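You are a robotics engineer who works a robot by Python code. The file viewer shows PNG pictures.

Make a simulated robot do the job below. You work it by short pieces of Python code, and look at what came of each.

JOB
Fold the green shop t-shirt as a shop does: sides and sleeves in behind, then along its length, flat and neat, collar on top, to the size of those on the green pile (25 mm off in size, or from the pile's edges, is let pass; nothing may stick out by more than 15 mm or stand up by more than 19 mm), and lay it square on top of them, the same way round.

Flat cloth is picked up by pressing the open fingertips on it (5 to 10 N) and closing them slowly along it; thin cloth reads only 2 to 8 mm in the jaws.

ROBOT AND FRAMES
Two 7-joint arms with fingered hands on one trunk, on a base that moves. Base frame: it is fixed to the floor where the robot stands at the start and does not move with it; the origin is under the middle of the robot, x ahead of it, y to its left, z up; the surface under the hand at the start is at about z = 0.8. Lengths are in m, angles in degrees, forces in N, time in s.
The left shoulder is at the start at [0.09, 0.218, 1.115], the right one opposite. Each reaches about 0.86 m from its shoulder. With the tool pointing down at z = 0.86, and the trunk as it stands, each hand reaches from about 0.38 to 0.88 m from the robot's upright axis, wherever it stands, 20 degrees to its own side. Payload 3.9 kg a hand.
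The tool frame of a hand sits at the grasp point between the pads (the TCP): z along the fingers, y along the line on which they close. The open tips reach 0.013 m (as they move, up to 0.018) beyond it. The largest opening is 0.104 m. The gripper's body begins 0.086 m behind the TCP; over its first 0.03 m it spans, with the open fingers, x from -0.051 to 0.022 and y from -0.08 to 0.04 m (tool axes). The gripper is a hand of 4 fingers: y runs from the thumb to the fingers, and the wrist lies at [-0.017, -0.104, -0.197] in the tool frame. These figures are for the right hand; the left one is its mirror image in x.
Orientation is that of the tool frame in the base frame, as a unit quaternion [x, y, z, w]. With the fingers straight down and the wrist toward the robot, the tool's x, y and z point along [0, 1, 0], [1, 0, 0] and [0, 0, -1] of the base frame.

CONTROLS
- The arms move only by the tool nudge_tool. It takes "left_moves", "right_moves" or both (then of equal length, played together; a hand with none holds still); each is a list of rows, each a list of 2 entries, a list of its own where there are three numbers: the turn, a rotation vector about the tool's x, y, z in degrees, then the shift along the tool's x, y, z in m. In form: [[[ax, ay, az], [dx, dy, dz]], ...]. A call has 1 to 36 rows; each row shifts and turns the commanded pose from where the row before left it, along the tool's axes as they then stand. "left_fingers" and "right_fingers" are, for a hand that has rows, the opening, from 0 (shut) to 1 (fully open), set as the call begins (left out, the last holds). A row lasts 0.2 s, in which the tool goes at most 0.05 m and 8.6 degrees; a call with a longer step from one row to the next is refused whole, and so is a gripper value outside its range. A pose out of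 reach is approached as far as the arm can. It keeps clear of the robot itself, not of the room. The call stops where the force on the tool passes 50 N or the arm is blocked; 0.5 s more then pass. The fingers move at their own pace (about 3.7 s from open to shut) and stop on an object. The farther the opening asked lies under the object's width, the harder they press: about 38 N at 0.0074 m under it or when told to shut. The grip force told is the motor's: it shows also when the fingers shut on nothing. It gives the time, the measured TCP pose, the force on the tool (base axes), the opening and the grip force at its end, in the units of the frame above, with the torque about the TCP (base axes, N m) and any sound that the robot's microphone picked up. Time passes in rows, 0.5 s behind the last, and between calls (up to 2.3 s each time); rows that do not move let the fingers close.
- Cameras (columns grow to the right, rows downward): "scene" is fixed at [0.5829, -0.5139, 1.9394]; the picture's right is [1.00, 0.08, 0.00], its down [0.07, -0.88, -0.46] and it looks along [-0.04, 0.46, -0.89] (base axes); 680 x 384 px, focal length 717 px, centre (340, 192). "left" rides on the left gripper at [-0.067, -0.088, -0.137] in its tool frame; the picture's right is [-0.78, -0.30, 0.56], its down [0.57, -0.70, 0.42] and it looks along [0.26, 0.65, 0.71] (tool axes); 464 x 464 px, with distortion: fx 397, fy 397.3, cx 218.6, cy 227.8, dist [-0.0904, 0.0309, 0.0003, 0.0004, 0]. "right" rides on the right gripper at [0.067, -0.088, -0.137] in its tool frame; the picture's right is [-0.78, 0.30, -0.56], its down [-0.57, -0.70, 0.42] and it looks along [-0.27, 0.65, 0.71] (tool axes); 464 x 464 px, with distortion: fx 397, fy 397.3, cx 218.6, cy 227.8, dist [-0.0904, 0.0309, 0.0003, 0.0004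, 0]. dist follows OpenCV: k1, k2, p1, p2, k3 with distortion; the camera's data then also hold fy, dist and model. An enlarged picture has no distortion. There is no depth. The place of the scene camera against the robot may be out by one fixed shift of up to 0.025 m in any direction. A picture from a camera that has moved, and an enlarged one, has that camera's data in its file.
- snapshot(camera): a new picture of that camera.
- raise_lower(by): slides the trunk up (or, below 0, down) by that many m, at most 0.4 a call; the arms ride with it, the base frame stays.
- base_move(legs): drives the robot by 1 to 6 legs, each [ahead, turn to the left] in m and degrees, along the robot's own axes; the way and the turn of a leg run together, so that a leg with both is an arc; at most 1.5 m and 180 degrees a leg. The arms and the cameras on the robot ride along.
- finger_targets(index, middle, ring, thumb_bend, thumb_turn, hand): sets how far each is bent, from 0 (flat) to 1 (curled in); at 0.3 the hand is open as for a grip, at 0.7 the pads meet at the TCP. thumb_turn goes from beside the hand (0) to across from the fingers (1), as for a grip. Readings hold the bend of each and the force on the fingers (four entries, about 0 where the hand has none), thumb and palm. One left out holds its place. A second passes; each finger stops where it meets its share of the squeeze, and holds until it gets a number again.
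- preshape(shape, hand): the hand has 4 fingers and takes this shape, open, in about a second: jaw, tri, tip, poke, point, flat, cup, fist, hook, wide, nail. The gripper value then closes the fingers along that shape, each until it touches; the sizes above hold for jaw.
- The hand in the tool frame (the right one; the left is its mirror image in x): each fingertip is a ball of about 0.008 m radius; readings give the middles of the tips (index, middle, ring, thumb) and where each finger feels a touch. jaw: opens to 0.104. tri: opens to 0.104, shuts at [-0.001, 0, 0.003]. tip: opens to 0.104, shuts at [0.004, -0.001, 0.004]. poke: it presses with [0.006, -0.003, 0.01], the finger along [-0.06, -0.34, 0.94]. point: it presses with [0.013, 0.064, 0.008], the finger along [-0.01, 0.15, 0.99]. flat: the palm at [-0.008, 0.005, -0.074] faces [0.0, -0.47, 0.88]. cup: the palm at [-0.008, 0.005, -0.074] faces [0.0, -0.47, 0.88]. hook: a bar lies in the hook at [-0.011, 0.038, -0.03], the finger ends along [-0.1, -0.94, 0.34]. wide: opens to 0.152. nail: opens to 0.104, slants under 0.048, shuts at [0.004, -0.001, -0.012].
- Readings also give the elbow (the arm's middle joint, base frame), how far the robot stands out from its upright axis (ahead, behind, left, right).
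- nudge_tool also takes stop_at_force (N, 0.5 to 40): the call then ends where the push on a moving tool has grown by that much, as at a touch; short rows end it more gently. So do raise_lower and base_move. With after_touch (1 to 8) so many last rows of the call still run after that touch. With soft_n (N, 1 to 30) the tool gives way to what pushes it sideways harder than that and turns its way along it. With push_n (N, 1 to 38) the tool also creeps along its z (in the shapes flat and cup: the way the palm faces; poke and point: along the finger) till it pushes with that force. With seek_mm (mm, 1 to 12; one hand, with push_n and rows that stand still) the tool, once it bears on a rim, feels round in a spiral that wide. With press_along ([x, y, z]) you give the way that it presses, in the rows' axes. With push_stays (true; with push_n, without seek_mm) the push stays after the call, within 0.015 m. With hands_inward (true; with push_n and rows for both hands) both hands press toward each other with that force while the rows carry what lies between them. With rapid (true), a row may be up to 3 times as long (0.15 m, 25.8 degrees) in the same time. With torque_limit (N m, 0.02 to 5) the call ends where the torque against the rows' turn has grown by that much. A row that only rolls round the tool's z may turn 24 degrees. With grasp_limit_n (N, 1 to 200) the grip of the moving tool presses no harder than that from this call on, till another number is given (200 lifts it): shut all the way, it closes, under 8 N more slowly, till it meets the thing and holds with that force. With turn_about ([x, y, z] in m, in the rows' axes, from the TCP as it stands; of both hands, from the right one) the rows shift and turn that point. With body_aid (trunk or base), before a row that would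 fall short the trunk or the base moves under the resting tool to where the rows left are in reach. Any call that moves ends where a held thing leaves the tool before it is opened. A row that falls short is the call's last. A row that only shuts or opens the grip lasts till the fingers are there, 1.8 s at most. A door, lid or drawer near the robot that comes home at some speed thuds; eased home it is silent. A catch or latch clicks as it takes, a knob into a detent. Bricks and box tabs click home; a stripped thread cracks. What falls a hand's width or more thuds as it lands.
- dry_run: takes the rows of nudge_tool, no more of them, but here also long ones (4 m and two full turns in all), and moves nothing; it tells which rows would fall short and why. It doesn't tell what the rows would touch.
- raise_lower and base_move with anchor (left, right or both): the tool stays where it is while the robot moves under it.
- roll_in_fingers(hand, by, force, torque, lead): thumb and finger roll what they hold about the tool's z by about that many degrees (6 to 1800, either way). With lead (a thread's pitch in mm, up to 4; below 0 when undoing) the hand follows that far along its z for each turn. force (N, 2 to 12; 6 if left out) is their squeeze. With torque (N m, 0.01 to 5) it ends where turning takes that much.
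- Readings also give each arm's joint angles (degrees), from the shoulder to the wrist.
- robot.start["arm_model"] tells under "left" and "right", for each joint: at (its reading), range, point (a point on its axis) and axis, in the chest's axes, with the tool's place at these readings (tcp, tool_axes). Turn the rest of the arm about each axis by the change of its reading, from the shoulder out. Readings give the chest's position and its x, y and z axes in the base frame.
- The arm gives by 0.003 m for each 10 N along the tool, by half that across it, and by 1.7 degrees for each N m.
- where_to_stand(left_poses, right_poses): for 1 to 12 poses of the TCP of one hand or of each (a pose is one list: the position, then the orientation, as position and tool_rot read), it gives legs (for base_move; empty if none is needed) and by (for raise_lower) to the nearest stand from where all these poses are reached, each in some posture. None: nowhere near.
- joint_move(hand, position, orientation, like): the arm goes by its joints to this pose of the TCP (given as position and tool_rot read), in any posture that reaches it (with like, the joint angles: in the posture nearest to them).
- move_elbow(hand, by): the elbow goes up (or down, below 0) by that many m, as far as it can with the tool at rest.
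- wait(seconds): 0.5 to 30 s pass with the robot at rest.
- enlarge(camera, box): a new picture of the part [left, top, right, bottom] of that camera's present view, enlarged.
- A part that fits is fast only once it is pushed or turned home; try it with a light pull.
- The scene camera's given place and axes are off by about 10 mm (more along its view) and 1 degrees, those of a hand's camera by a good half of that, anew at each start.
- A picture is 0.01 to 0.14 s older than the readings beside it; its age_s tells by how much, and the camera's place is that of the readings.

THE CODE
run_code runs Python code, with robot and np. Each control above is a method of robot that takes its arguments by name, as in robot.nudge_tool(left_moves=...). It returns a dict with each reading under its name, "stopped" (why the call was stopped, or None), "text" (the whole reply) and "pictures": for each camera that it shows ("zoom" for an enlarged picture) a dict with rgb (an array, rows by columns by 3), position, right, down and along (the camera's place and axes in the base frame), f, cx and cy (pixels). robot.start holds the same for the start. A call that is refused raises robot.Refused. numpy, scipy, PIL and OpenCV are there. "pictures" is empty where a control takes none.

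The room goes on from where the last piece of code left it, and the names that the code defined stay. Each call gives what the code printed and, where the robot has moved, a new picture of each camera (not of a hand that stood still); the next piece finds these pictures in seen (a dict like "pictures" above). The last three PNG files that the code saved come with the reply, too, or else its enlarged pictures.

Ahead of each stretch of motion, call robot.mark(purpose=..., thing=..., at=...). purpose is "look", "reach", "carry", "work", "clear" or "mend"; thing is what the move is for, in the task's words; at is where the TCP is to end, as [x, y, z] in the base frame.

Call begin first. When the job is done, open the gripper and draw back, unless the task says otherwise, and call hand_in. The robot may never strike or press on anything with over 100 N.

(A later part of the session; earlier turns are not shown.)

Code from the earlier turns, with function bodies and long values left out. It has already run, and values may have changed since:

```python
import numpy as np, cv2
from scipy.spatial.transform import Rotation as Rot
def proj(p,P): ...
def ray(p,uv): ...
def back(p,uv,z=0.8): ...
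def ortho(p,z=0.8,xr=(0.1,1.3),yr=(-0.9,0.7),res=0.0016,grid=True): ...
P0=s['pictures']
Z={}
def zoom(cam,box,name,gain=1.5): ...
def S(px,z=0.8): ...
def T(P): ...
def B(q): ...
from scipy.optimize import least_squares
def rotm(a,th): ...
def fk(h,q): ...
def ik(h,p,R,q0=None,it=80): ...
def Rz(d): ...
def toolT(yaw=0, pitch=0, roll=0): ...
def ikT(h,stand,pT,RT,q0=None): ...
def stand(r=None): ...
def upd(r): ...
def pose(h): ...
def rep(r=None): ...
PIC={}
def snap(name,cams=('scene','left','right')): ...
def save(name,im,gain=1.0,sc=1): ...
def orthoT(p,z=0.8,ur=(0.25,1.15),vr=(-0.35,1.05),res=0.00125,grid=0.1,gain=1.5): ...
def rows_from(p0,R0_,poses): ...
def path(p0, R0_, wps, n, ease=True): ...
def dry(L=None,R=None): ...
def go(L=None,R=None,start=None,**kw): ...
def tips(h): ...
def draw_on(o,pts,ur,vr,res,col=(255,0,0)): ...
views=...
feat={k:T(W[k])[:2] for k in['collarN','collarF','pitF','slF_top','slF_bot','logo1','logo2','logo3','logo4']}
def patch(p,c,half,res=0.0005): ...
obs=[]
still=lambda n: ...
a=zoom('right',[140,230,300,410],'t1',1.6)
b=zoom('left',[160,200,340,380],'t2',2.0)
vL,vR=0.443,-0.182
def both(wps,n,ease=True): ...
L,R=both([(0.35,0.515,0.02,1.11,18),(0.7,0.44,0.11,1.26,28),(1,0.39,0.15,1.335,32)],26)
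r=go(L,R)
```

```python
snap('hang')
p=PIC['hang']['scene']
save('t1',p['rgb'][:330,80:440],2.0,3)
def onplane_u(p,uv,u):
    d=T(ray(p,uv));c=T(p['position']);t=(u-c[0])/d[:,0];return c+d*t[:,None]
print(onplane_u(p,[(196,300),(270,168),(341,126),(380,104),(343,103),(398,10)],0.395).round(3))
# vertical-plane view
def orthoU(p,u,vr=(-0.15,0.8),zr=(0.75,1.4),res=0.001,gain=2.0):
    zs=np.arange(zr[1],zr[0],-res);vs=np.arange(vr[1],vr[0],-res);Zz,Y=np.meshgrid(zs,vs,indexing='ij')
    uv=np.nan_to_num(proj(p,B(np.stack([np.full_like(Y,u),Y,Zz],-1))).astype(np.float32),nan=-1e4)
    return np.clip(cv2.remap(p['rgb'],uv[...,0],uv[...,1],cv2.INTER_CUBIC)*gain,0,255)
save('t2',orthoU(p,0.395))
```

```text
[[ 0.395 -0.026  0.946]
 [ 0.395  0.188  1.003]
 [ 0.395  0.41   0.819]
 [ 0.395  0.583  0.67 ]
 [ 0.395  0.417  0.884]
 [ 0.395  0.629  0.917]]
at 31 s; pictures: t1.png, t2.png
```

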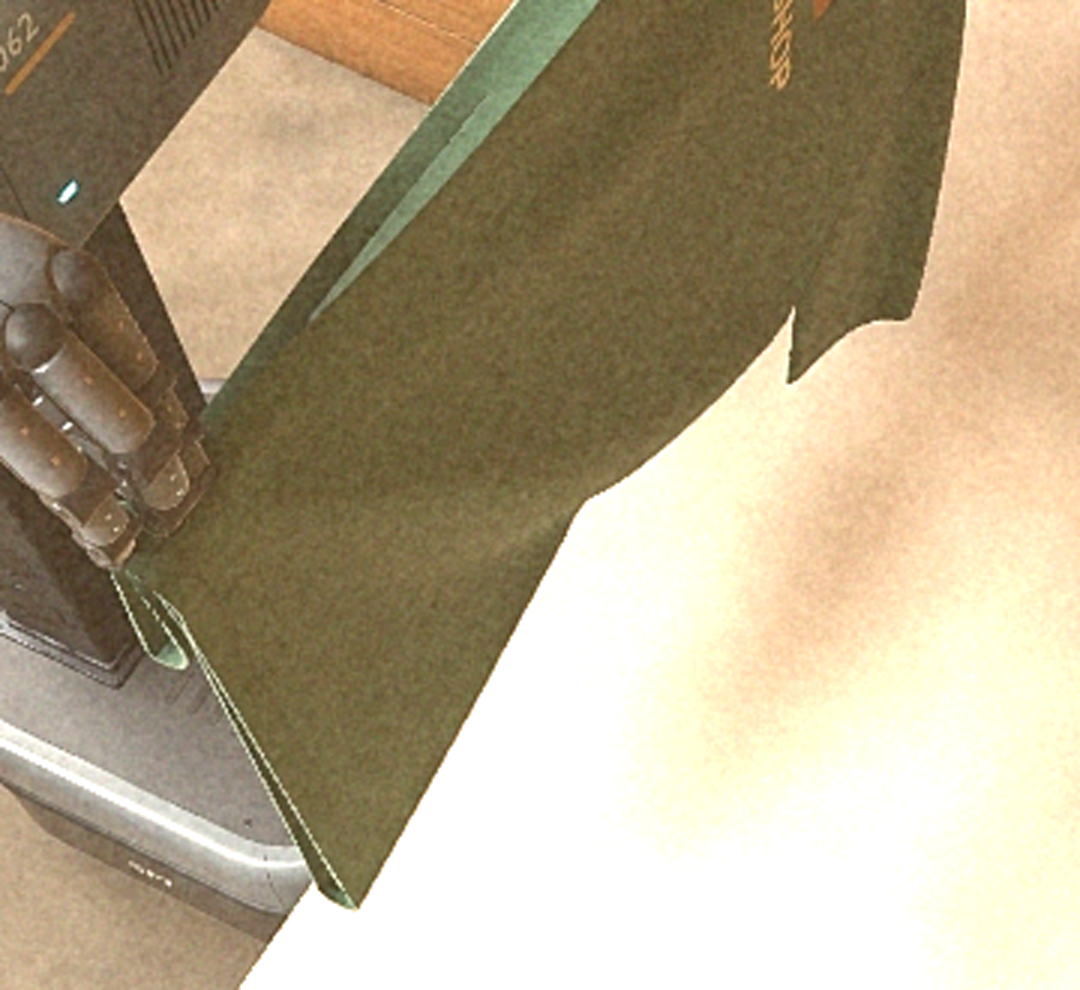

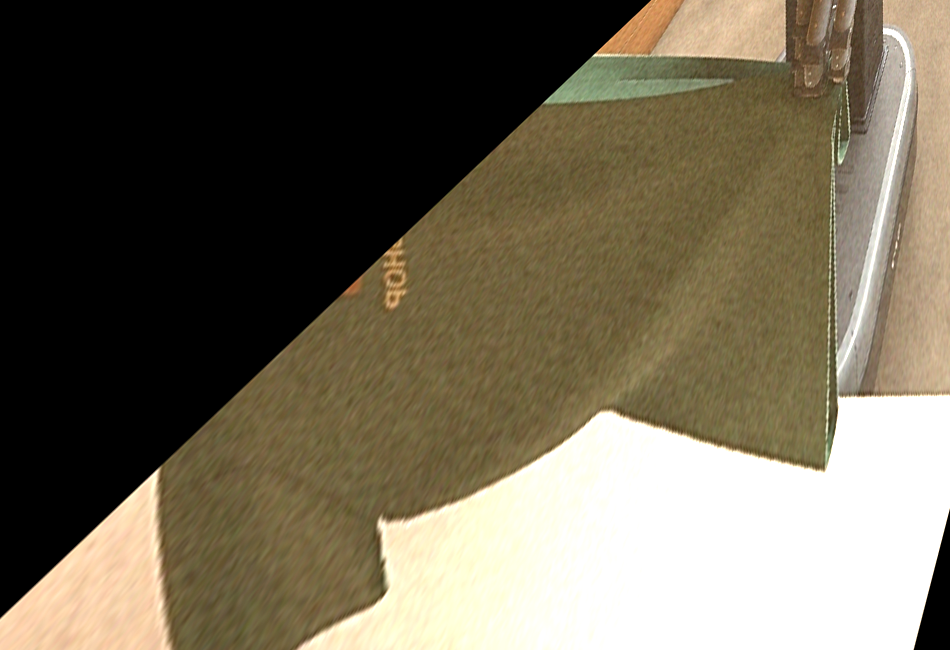

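```python
robot.mark(purpose='work',thing='green shop t-shirt',at=B([0.72,0.508,1.10]).tolist())
L,R=both([(0.16,0.385,0.095,1.348,30),(0.30,0.42,0.066,1.325,30),(0.45,0.49,0.065,1.278,30),(0.72,0.61,0.065,1.195,28),(1,0.72,0.065,1.10,26)],32)
dry(L,R)
r=go(L,R)
snap('ph1');save('o1',orthoT(PIC['ph1']['scene']))
```

```text
every row is in reach
left fingertips at the last pose, as now bent (base frame): [[0.872, 0.152, 1.101], [0.878, 0.169, 1.101], [0.879, 0.189, 1.103], [0.861, 0.165, 1.096]]
right fingertips at the last pose, as now bent (base frame): [[0.613, -0.4, 1.098], [0.608, -0.417, 1.098], [0.595, -0.431, 1.101], [0.599, -0.404, 1.094]]
t 38.2 stopped None stand [-0.092  0.282  2.9    1.105]
left [0.7214 0.5075 1.1027] z [ 0.44 -0.   -0.9 ] y [ 0.9  -0.    0.44] F [-0.  -1.1 -0.3] w 0.0 g 37.8 elb [0.24 0.66 1.12] q [77, 49, -55, 74, 43, -53, 46]
right [ 0.7198 -0.1169  1.1009] z [ 0.44 -0.   -0.9 ] y [0.9  0.01 0.44] F [-0.6  1.1 -0.5] w 0.0 g 37.8 elb [ 0.21 -0.14  1.12] q [65, 68, -42, 70, 62, -46, 21]
at 39 s; pictures: scene, right, left, o1.png
```

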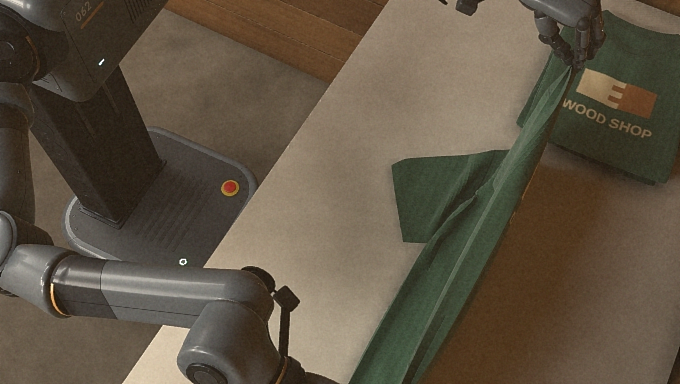

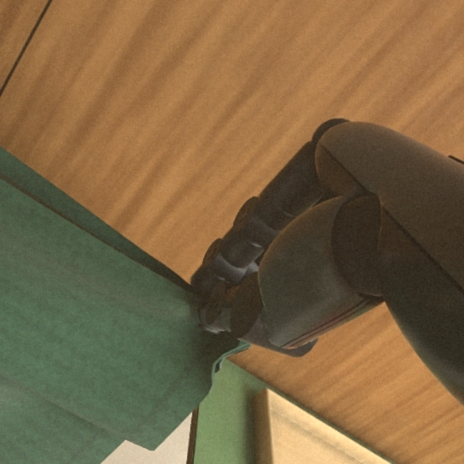

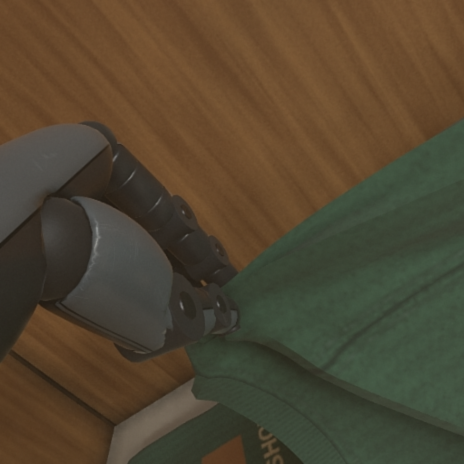

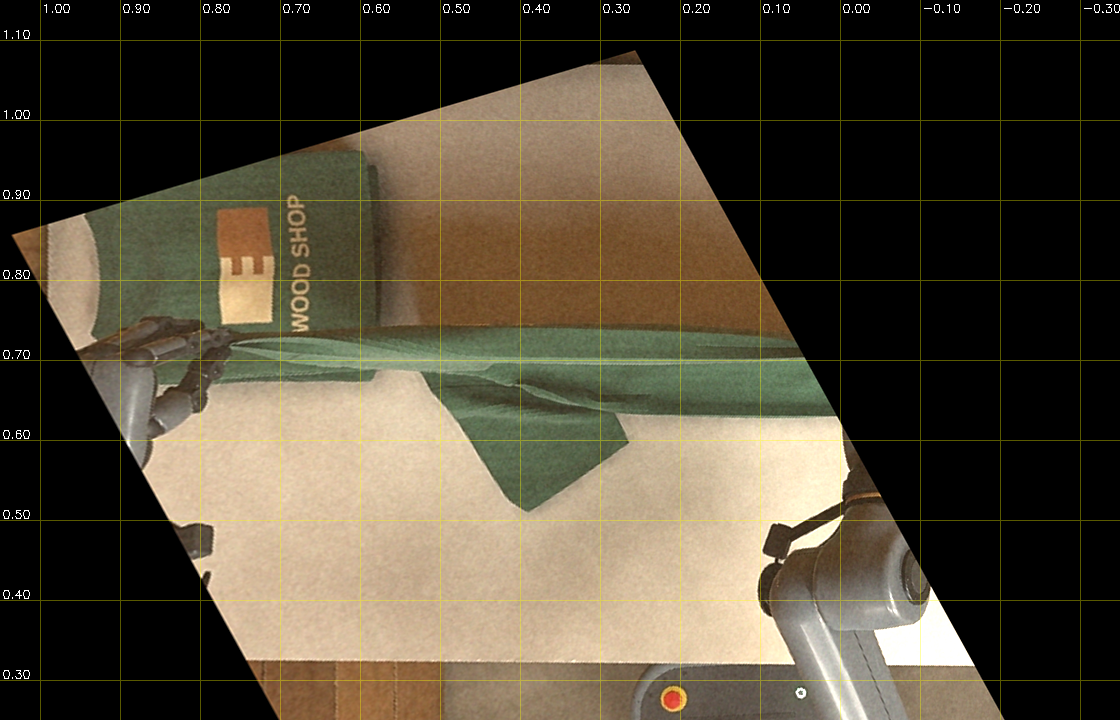

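```python
def corr(p,x):
    q=dict(p);M=np.stack([p['right'],p['down'],p['along']],1)
    M2=M@Rot.from_rotvec(x[3:6]).as_matrix()
    q['position']=p['position']+M@x[:3];q['right'],q['down'],q['along']=M2.T
    return q
names=list(feat)
hovL=(np.array([0.5447,0.4454,0.85]),toolT());hovR=(np.array([0.5467,-0.1767,0.8506]),toolT())
tipobs=[(5,hovL[0]+toolT()@np.array([-0.0102,0.0333,0.0042]),(210.2,233.2)),(5,hovL[0]+toolT()@np.array([0.0112,0.0334,0.0046]),(178.7,256.7)),
        (6,hovR[0]+toolT()@np.array([0.0096,0.0335,0.0044]),(221.2,229.7)),(6,hovR[0]+toolT()@np.array([-0.0106,0.0339,0.0046]),(251.7,251.2))]
ci={'scene':0,'left':6,'right':12}
def res(x):
    out=[];F=x[18:18+2*len(names)].reshape(-1,2);E=x[18+2*len(names):].reshape(-1,3)
    cams=[corr(p,x[ci[c]:ci[c]+6]) for c,p in views]
    for k,i,uv in obs:
        f=F[names.index(k)];out+=list((proj(cams[i],B([f[0],f[1],0.803])+E[i])-uv)/0.7)
    for i,P,uv in tipobs: out+=list((proj(cams[i],B(P))-uv)/3)
    out+=list(x[0:3]/0.012)+list(x[3:6]/0.0175)+list(x[6:9]/0.005)+list(x[9:12]/0.009)+list(x[12:15]/0.005)+list(x[15:18]/0.009)
    out+=list(E[0]/1e-4)+list(E[1:].ravel()/0.002)
    out+=list((F-np.array([feat[k] for k in names])).ravel()/0.05)
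    return np.array(out)
x0=np.r_[np.zeros(18),np.array([feat[k] for k in names]).ravel(),np.zeros(3*len(views))]
sol=least_squares(res,x0,x_scale=0.01);X=sol.x
print(np.sqrt(np.mean(sol.fun**2)));print(X[:18].reshape(3,6).round(4));print(X[18+2*len(names):].reshape(-1,3).round(4))
for k,f in zip(names,X[18:18+2*len(names)].reshape(-1,2)):print(k,f.round(4),((f-feat[k])*1000).round(1))
CAL={c:X[i:i+6] for c,i in ci.items()}
def C(name,cam): return corr(PIC[name][cam],CAL[cam])
PIC['start']=P0
save('t1',PIC['A']['left']['rgb'][170:400,20:250],2.0,4)
save('t2',Z['z_pile']['rgb'][:,340:],1.8,2.5)
save('t3',Z['z_pileL']['rgb'],1.6,2)
```

```text
0.40805237404148953
[[-0.0015  0.0092 -0.0072  0.0009 -0.0035 -0.0058]
 [ 0.0015  0.0065 -0.0056  0.014   0.0073  0.0027]
 [ 0.0032  0.0078 -0.0059  0.008  -0.012  -0.0047]]
[[ 0.      0.     -0.    ]
 [-0.0003  0.0008 -0.0006]
 [-0.0003 -0.0006 -0.0006]
 [ 0.      0.0001  0.0002]
 [ 0.     -0.0013  0.0003]
 [ 0.0005  0.0006 -0.0001]
 [ 0.      0.      0.    ]]
collarN [0.5985 0.4987] [ -2.  -10.7]
collarF [0.7531 0.4996] [-2.  -9.8]
pitF [0.9262 0.2113] [-0.  -9.6]
slF_top [1.0555 0.3274] [-0.6 -8.7]
slF_bot [0.972  0.1928] [ 0.1 -8.9]
logo1 [0.6032 0.3126] [  0.  -11.5]
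logo2 [0.7484 0.3129] [  0.1 -11.1]
logo3 [0.7497 0.2504] [  0.3 -11.1]
logo4 [0.6038 0.2505] [  0.4 -11.5]
at 39 s; pictures: t1.png, t2.png, t3.png
```

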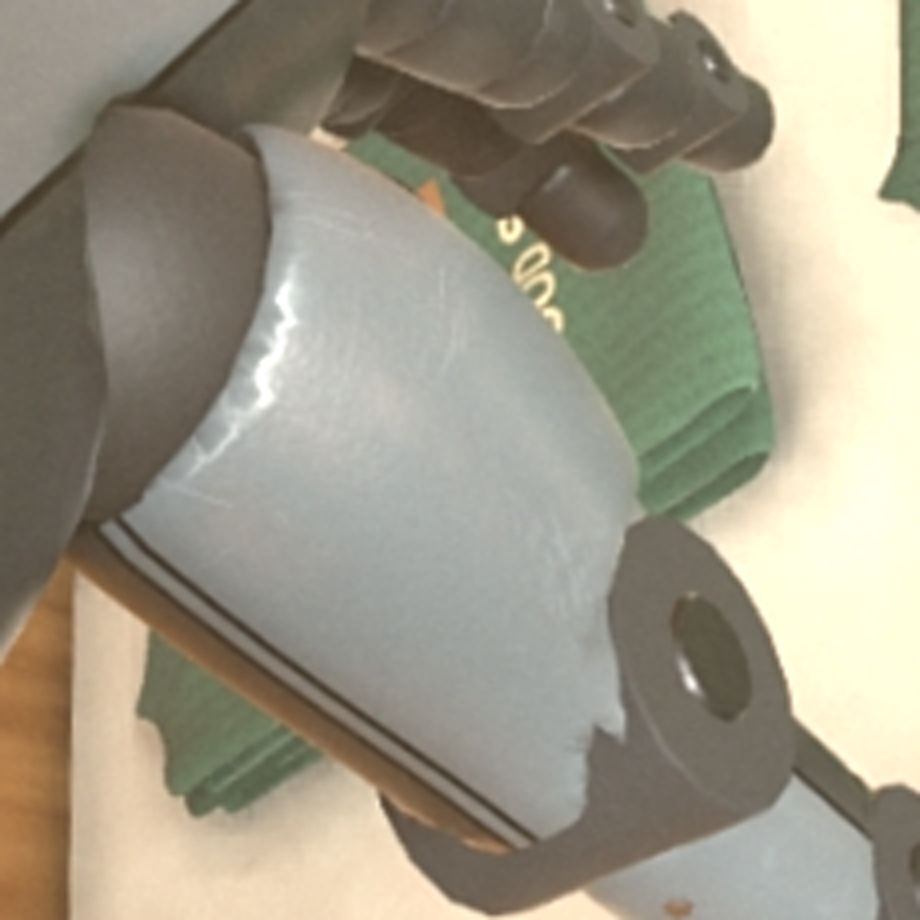

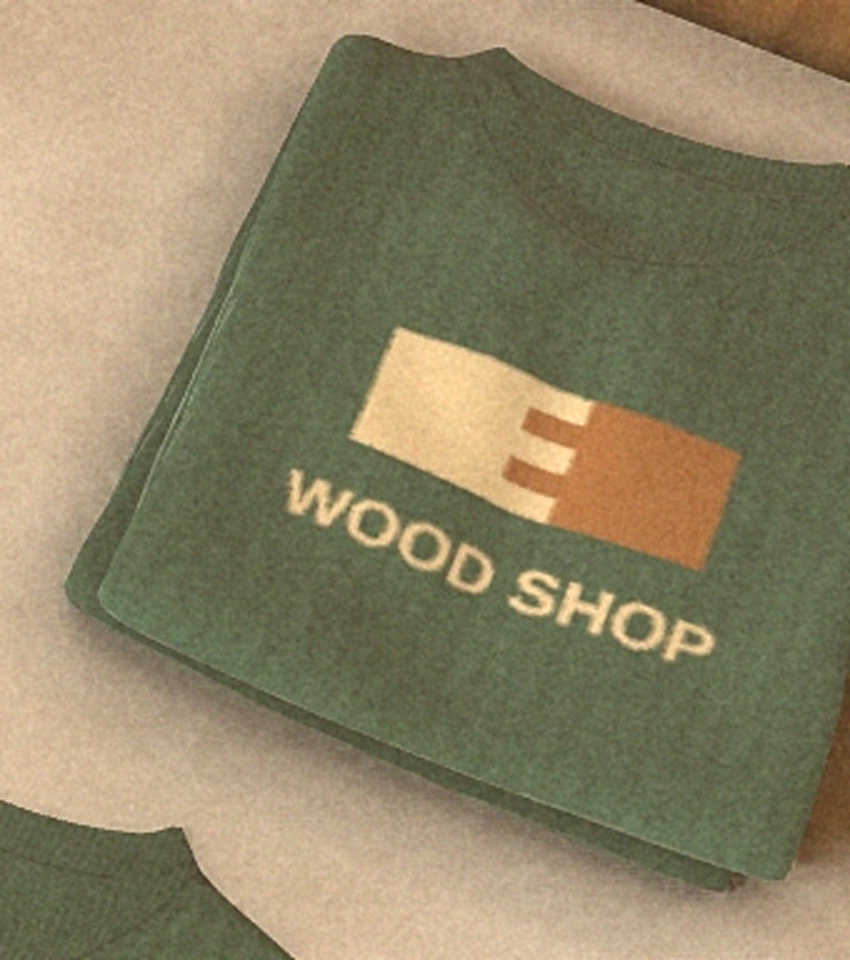

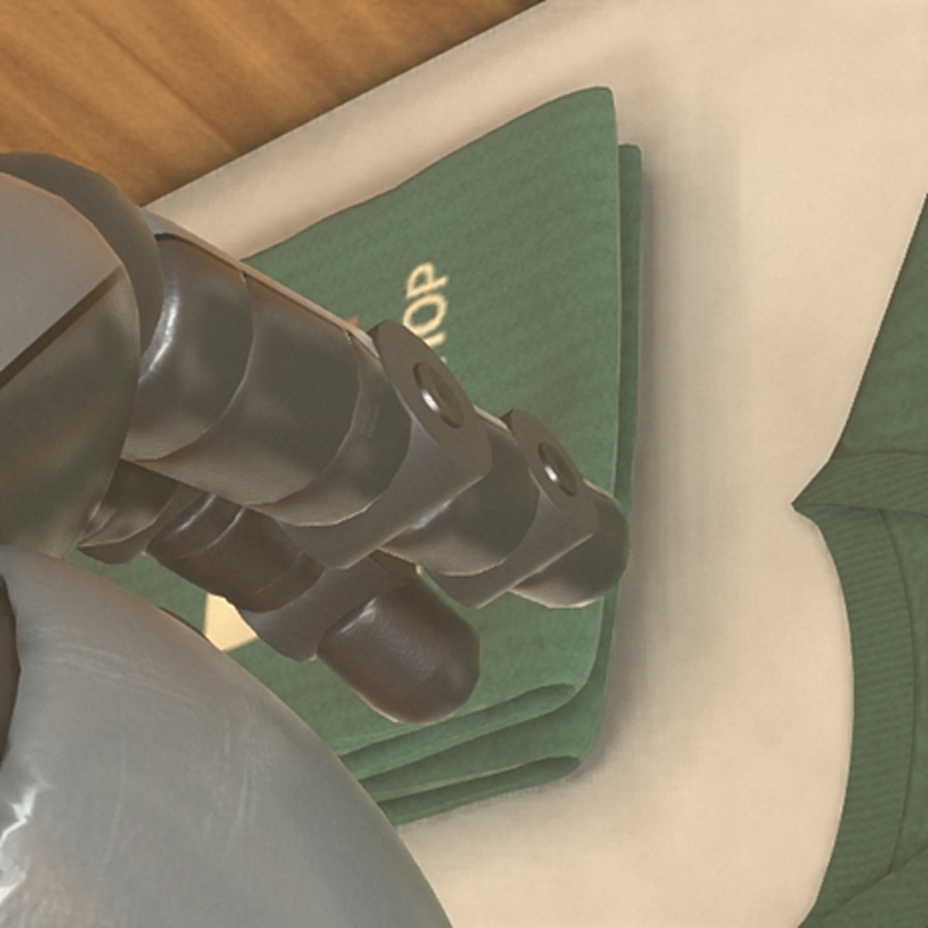

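```python
def tri(*pairs):
    A=np.zeros((3,3));b=np.zeros(3);rs=[]
    for p,uv in pairs:
        d=ray(p,uv)[0];d/=np.linalg.norm(d);M=np.eye(3)-np.outer(d,d);A+=M;b+=M@p['position'];rs.append((M,p['position']))
    x=np.linalg.solve(A,b);return T(x).round(4),round(max(np.linalg.norm(M@(x-c)) for M,c in rs),4)
zs=corr(Z['z_pile'],CAL['scene']);zl=corr(Z['z_pileL'],CAL['left']);al=C('A','left')
fs=lambda x,y:(zs,((x+.5)/2.5-.5+340,(y+.5)/2.5-.5));fl=lambda x,y:(zl,((x+.5)/2-.5,(y+.5)/2-.5));fa=lambda x,y:(al,((x+.5)/4-.5+20,(y+.5)/4-.5+170))
print('logo4',tri(fs(349,438),fl(222,651)))
print('P top',tri(fs(716,645),fl(432,264)))
print('collar tip N',tri(fs(501,47),fa(138,712)))
print('corner NL',tri(fs(340,38),fa(178,794)))
print('corner NR',tri(fs(100,602),fl(584,685),fa(757,385)))
print('corner FR',tri(fs(790,875),fl(608,88)))
print('bottom NR',tri(fs(66,598),fl(585,760),fa(768,455)))
print('bottom FR',tri(fs(730,888),fl(638,147)))
save('o1',orthoT(zs,0.835,(0.6,1.05),(0.48,1.0),0.0005,0.05,1.8))
```

```text
logo4 (array([0.7395, 0.6989, 0.8328]), np.float64(0.0193))
P top (array([0.9019, 0.6526, 0.8295]), np.float64(0.002))
collar tip N (array([0.7298, 0.9076, 0.8212]), np.float64(0.0002))
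corner NL (array([0.6694, 0.866 , 0.8342]), np.float64(0.0002))
corner NR (array([0.6891, 0.561 , 0.8258]), np.float64(0.0009))
corner FR (array([0.957 , 0.5718, 0.8276]), np.float64(0.001))
bottom NR (array([0.6757, 0.5747, 0.8032]), np.float64(0.0018))
bottom FR (array([0.943 , 0.5707, 0.8067]), np.float64(0.0009))
at 39 s; pictures: o1.png
```

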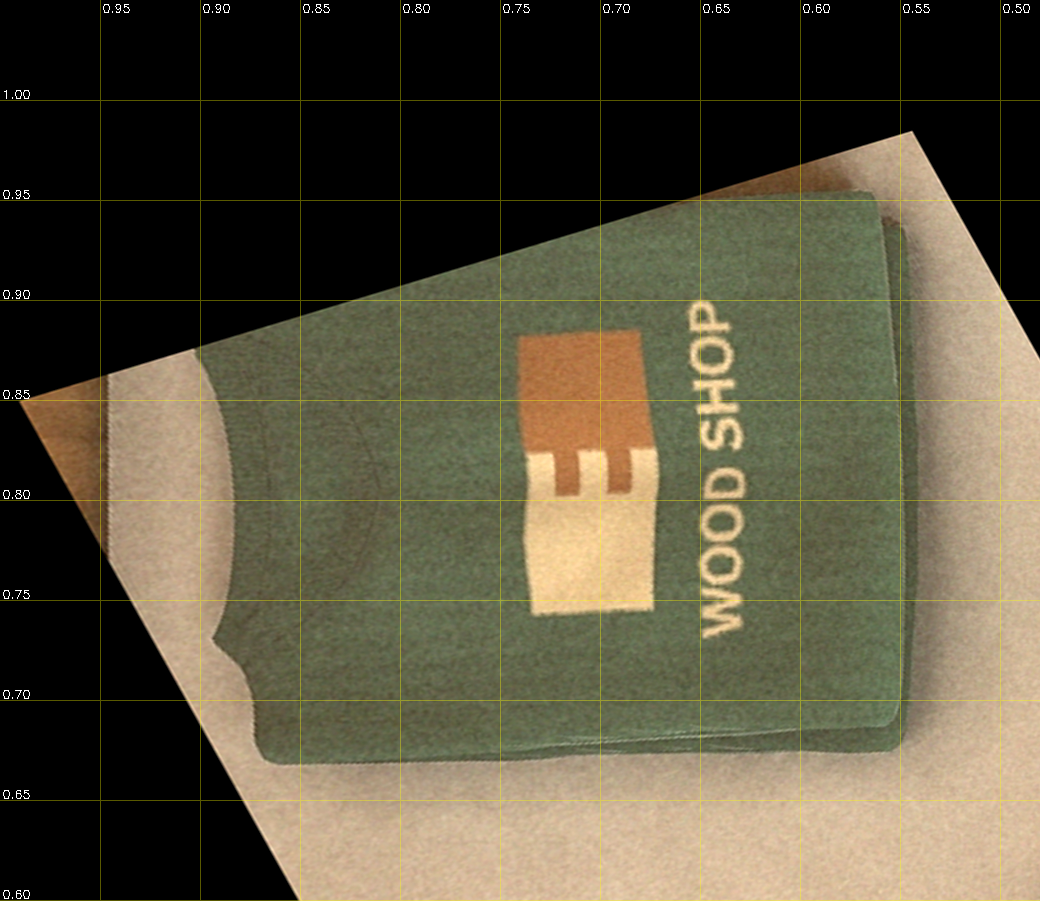

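```python
p=zoom('scene',[380,100,580,290],'t1',1.9)
save('t1',p['rgb'][:,120:560],1.9,2.4)
save('t2',np.hstack([PIC['ph1']['left']['rgb']*1.4,PIC['ph1']['right']['rgb']]),1.5,1.6)
```

```text
t1 (384, 680, 3) 1448.2 57.1 185.9
at 39 s; pictures: t1.png, t2.png
```

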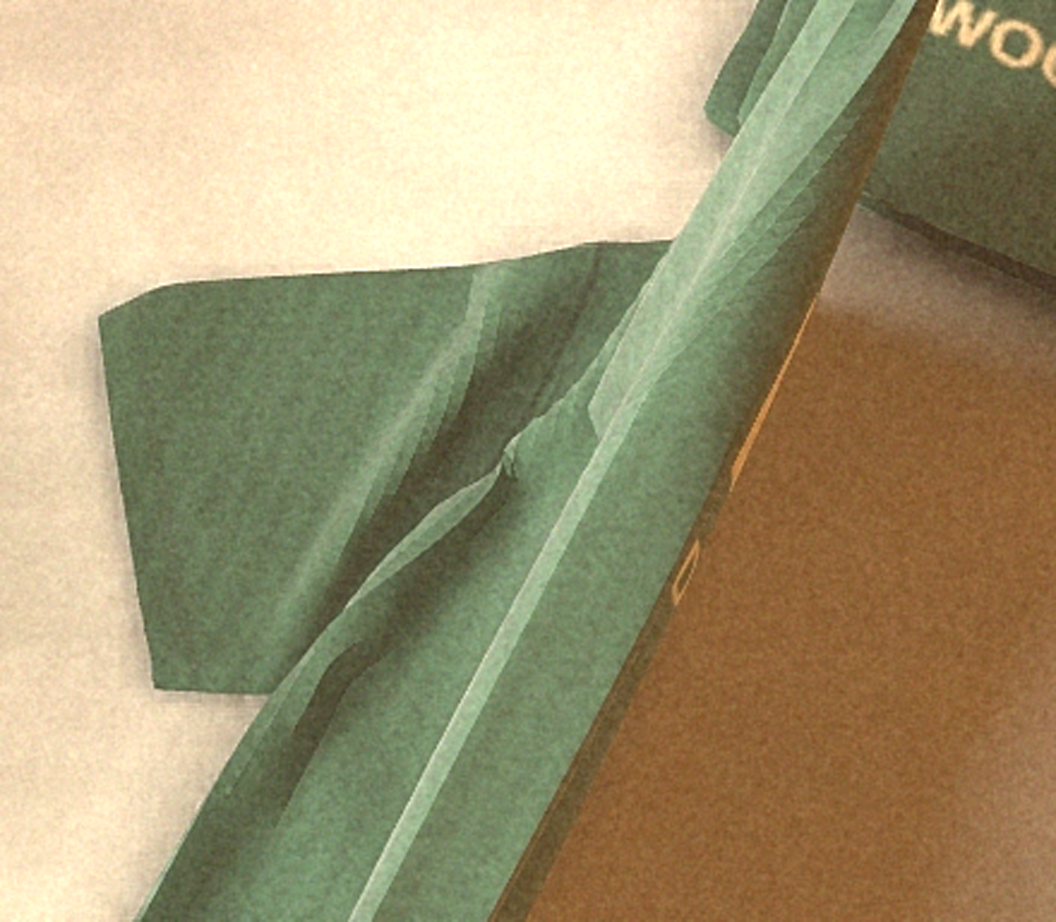

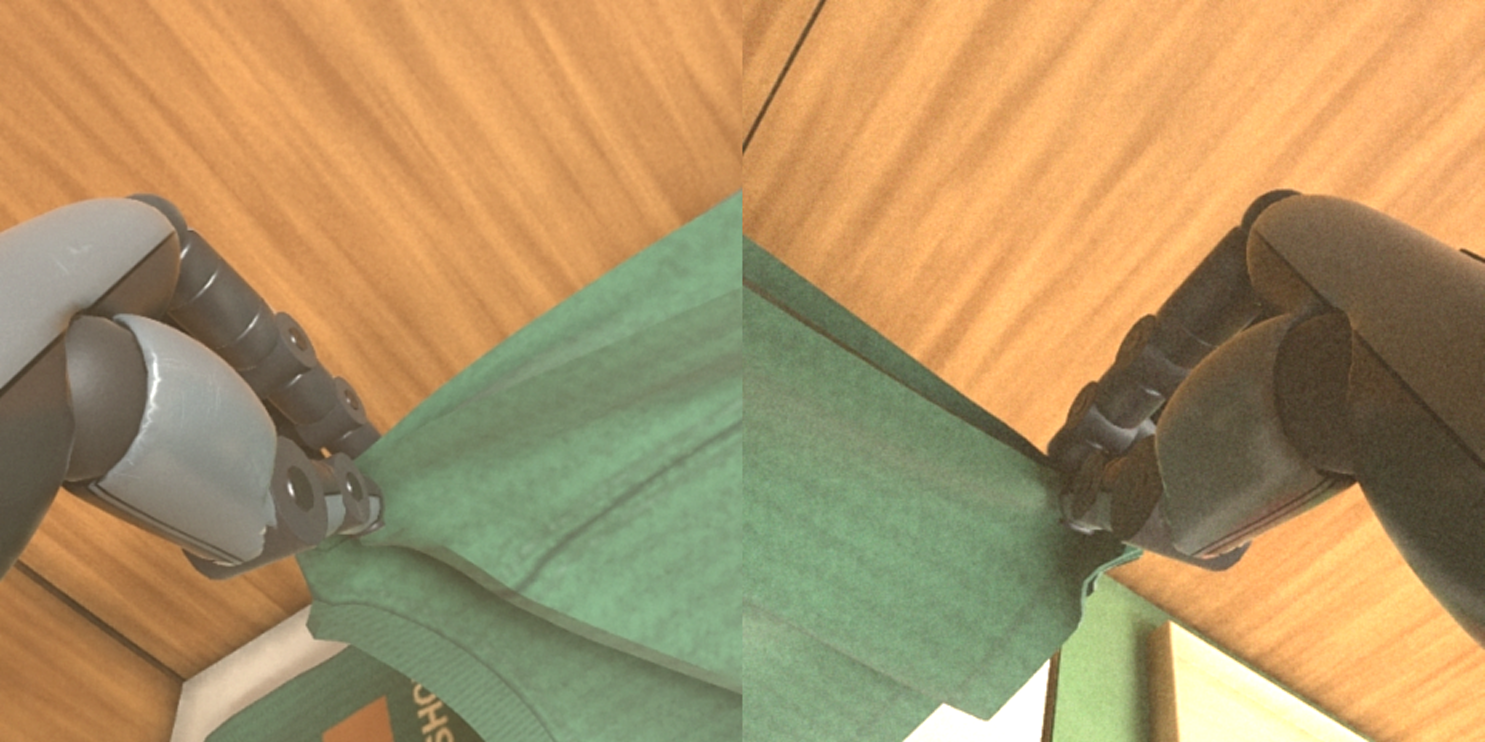

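```python
robot.mark(purpose='work',thing='green shop t-shirt',at=B([0.51,0.508,0.826]).tolist())
L,R=both([(0.2,0.748,0.065,1.062,27),(0.36,0.744,0.065,1.028,27),(0.56,0.695,0.065,1.0,27),(0.76,0.645,0.065,0.972,27),(1,0.595,0.065,0.926,27)],20)
dry(L,R)
r=go(L,R)
snap('ph2');save('o1',orthoT(C('ph2','scene')))
```

```text
every row is in reach
left fingertips at the last pose, as now bent (base frame): [[0.757, 0.205, 0.924], [0.764, 0.222, 0.924], [0.765, 0.241, 0.925], [0.747, 0.218, 0.919]]
right fingertips at the last pose, as now bent (base frame): [[0.5, -0.347, 0.923], [0.495, -0.364, 0.923], [0.482, -0.378, 0.926], [0.486, -0.351, 0.919]]
t 43.7 stopped None stand [-0.092  0.282  2.9    1.099]
left [0.5951 0.5083 0.9251] z [ 0.46  0.   -0.89] y [0.89 0.   0.46] F [ 0.3 -0.9  0. ] w 0.0 g 38.2 elb [0.14 0.74 1.02] q [45, 62, -52, 108, 14, -52, 71]
right [ 0.5958 -0.1147  0.9265] z [ 0.46  0.   -0.89] y [ 0.89 -0.01  0.46] F [-0.1  1.2 -0.2] w 0.0 g 37.8 elb [ 0.07 -0.21  1.06] q [17, 82, -26, 104, 31, -30, 58]
at 45 s; pictures: scene, right, left, o1.png
```

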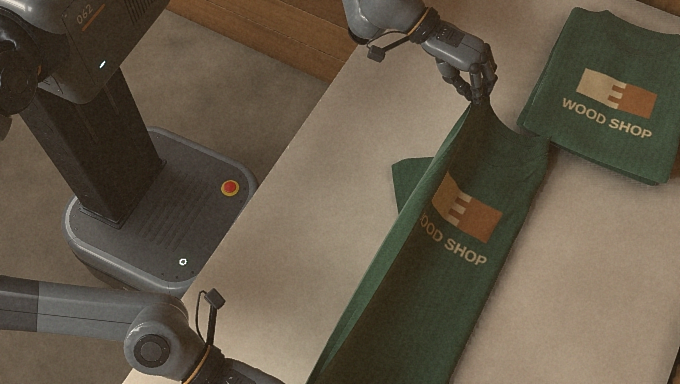

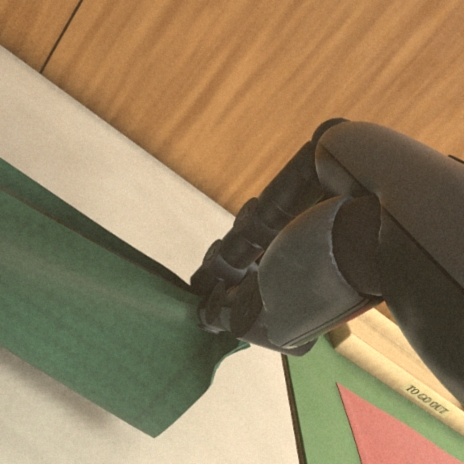

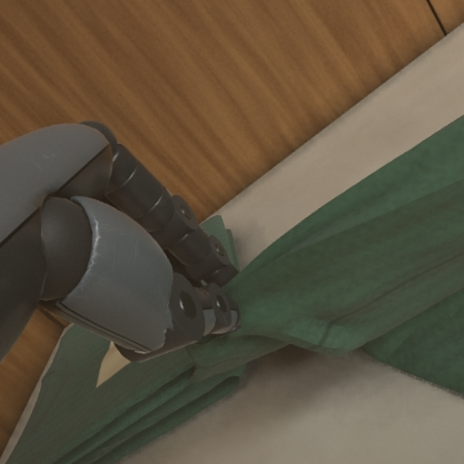

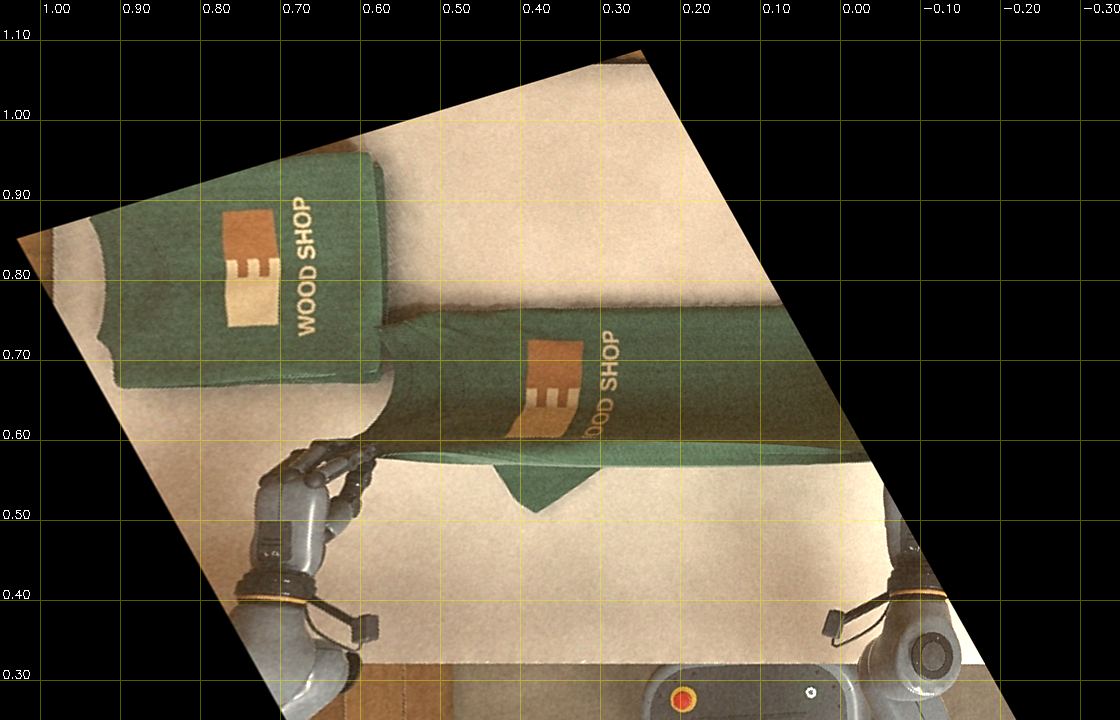

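```python
L,R=both([(0.22,0.586,0.065,0.903,27),(0.6,0.548,0.065,0.866,27),(1,0.500,0.065,0.829,27)],14)
r=go(L,R)
snap('ph3');save('o1',orthoT(C('ph3','scene'),0.81,(0.35,0.9),(-0.2,0.7),0.0008,0.05))
```

```text
t 47.9 stopped None stand [-0.092  0.282  2.9    1.099]
left [0.5009 0.5079 0.8287] z [ 0.45  0.   -0.89] y [0.89 0.   0.45] F [ 0.4 -1.1  0.3] w 0.0 g 37.7 elb [0.07 0.76 0.99] q [25, 66, -53, 119, -8, -51, 84]
right [ 0.4996 -0.117   0.8289] z [ 0.45  0.   -0.89] y [ 0.89 -0.    0.45] F [0.3 1.1 0.1] w 0.0 g 37.9 elb [-0.02 -0.21  1.01] q [-15, 72, -9, 112, 6, -24, 67]
at 48 s; pictures: scene, right, left, o1.png
```

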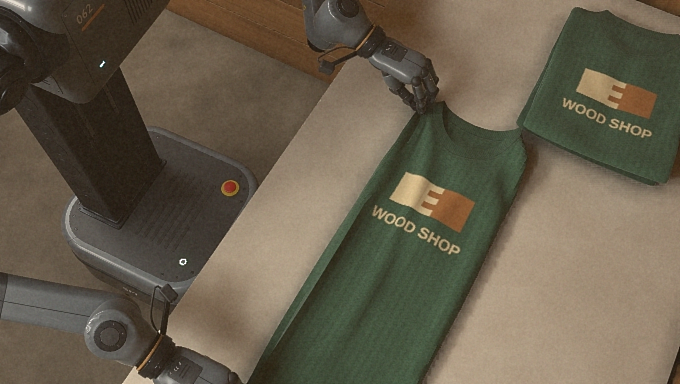

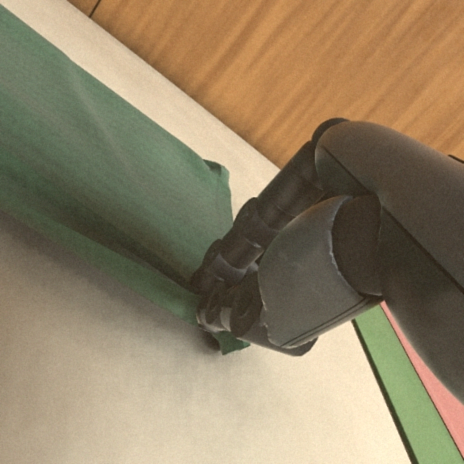

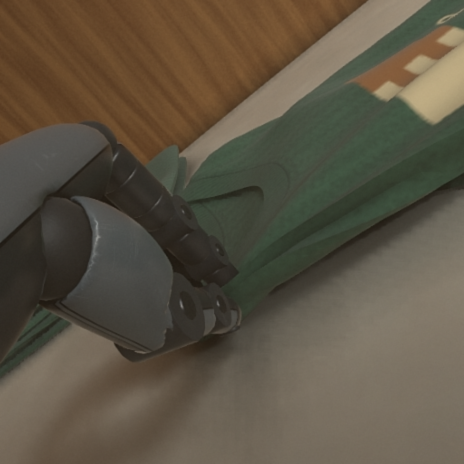

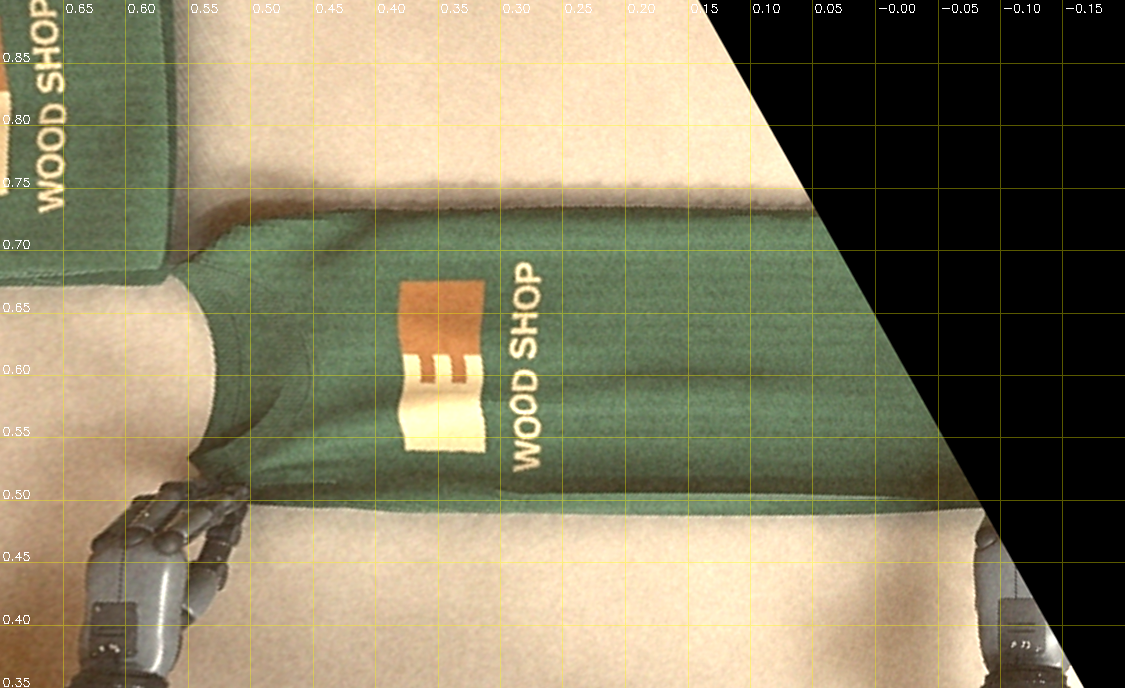

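```python
p=zoom('scene',[330,80,560,290],'t1',1.9);save('t1',p['rgb'][:,120:560],1.9,2.4)
a=zoom('right',[0,20,300,380],'t2',1.5);b=zoom('left',[150,0,464,340],'t2',2.0)
save('t2',np.hstack([np.clip(b['rgb']*2.0,0,255),np.clip(a['rgb']*1.5,0,255)]),1,2)
```

```text
t1 (384, 680, 3) 1310.3 148.0 204.8
t2 (464, 464, 3) 490.6 321.8 268.9
t2 (464, 464, 3) 516.8 123.1 312.5
at 48 s; pictures: t1.png, t2.png
```

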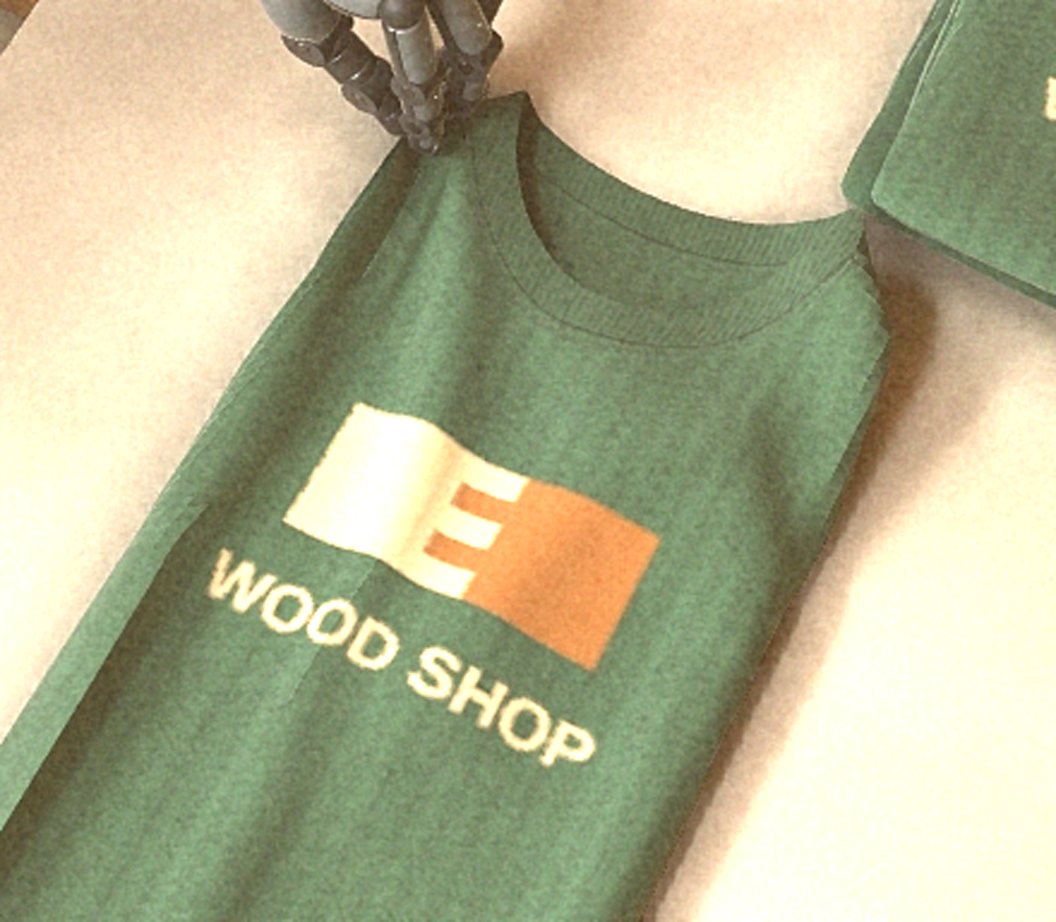

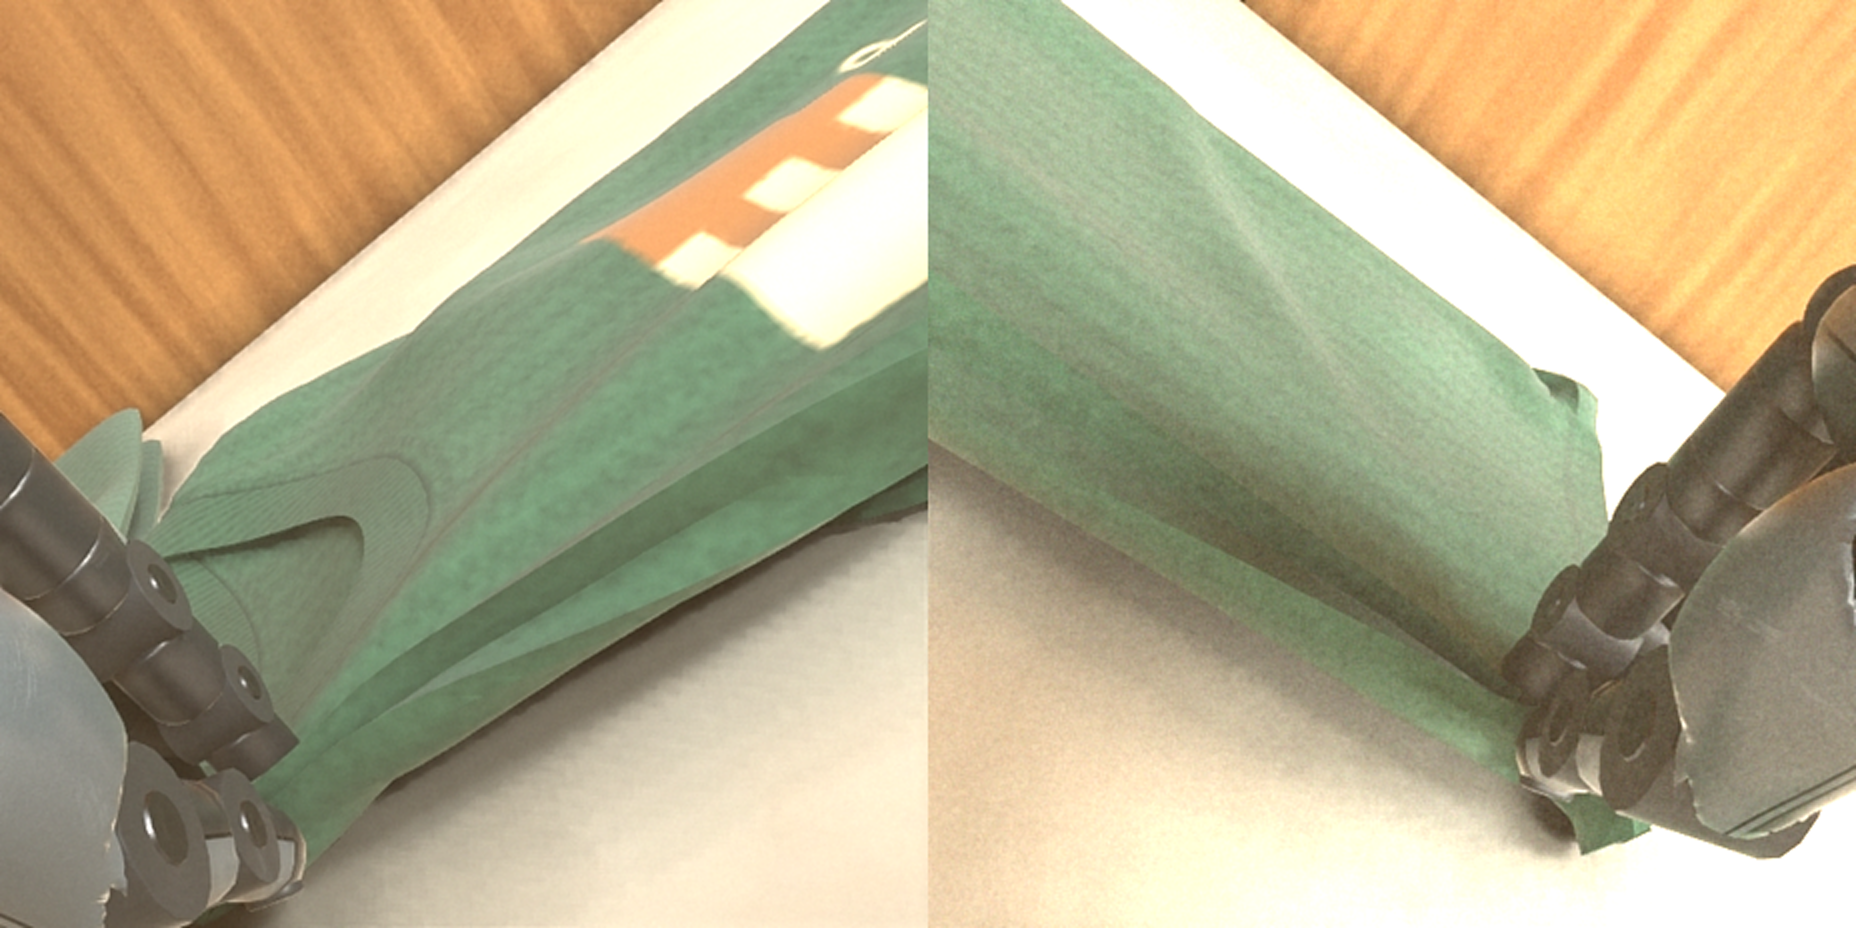

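```python
L,R=both([(1,0.486,0.065,0.826,35)],5)
r=go(L,R)
robot.mark(purpose='clear',thing='green shop t-shirt',at=B([0.43,0.508,0.90]).tolist())
L,R=both([(0.45,0.484,0.065,0.830,35),(0.7,0.462,0.065,0.842,35),(1,0.43,0.065,0.90,28)],14,ease=False)
r=go(L,R,left_fingers=0.3,right_fingers=0.3)
snap('rel1');save('o1',orthoT(C('rel1','scene'),0.81,(0.35,0.9),(-0.2,0.7),0.0008,0.05))
```

```text
t 49.7 stopped None stand [-0.092  0.282  2.9    1.099]
left [0.4851 0.5076 0.8267] z [ 0.58 -0.01 -0.82] y [ 0.82 -0.    0.58] F [ 0.6 -1.1  0.3] w 0.0 g 38.5 elb [0.04 0.76 0.97] q [16, 65, -50, 118, -26, -47, 93]
right [ 0.4852 -0.1175  0.8257] z [ 0.57 -0.   -0.82] y [0.82 0.01 0.57] F [ 0.1  1.6 -0.2] w 0.0 g 38.5 elb [-0.06 -0.18  0.95] q [-20, 58, -3, 112, -7, -18, 65]
t 53.1 stopped None stand [-0.092  0.282  2.9    1.099]
left [0.4301 0.5083 0.9003] z [ 0.47 -0.   -0.88] y [0.88 0.   0.47] F [0.5 0.1 0.2] w 0.032 g 0.0 elb [0.02 0.79 1.05] q [18, 81, -44, 139, -3, -57, 87]
right [ 0.4304 -0.1167  0.9014] z [ 0.47  0.   -0.88] y [ 0.88 -0.    0.47] F [0.  0.  0.1] w 0.032 g 0.0 elb [-0.09 -0.22  1.07] q [-45, 77, 20, 128, 10, -24, 70]
at 53 s; pictures: scene, right, left, o1.png
```

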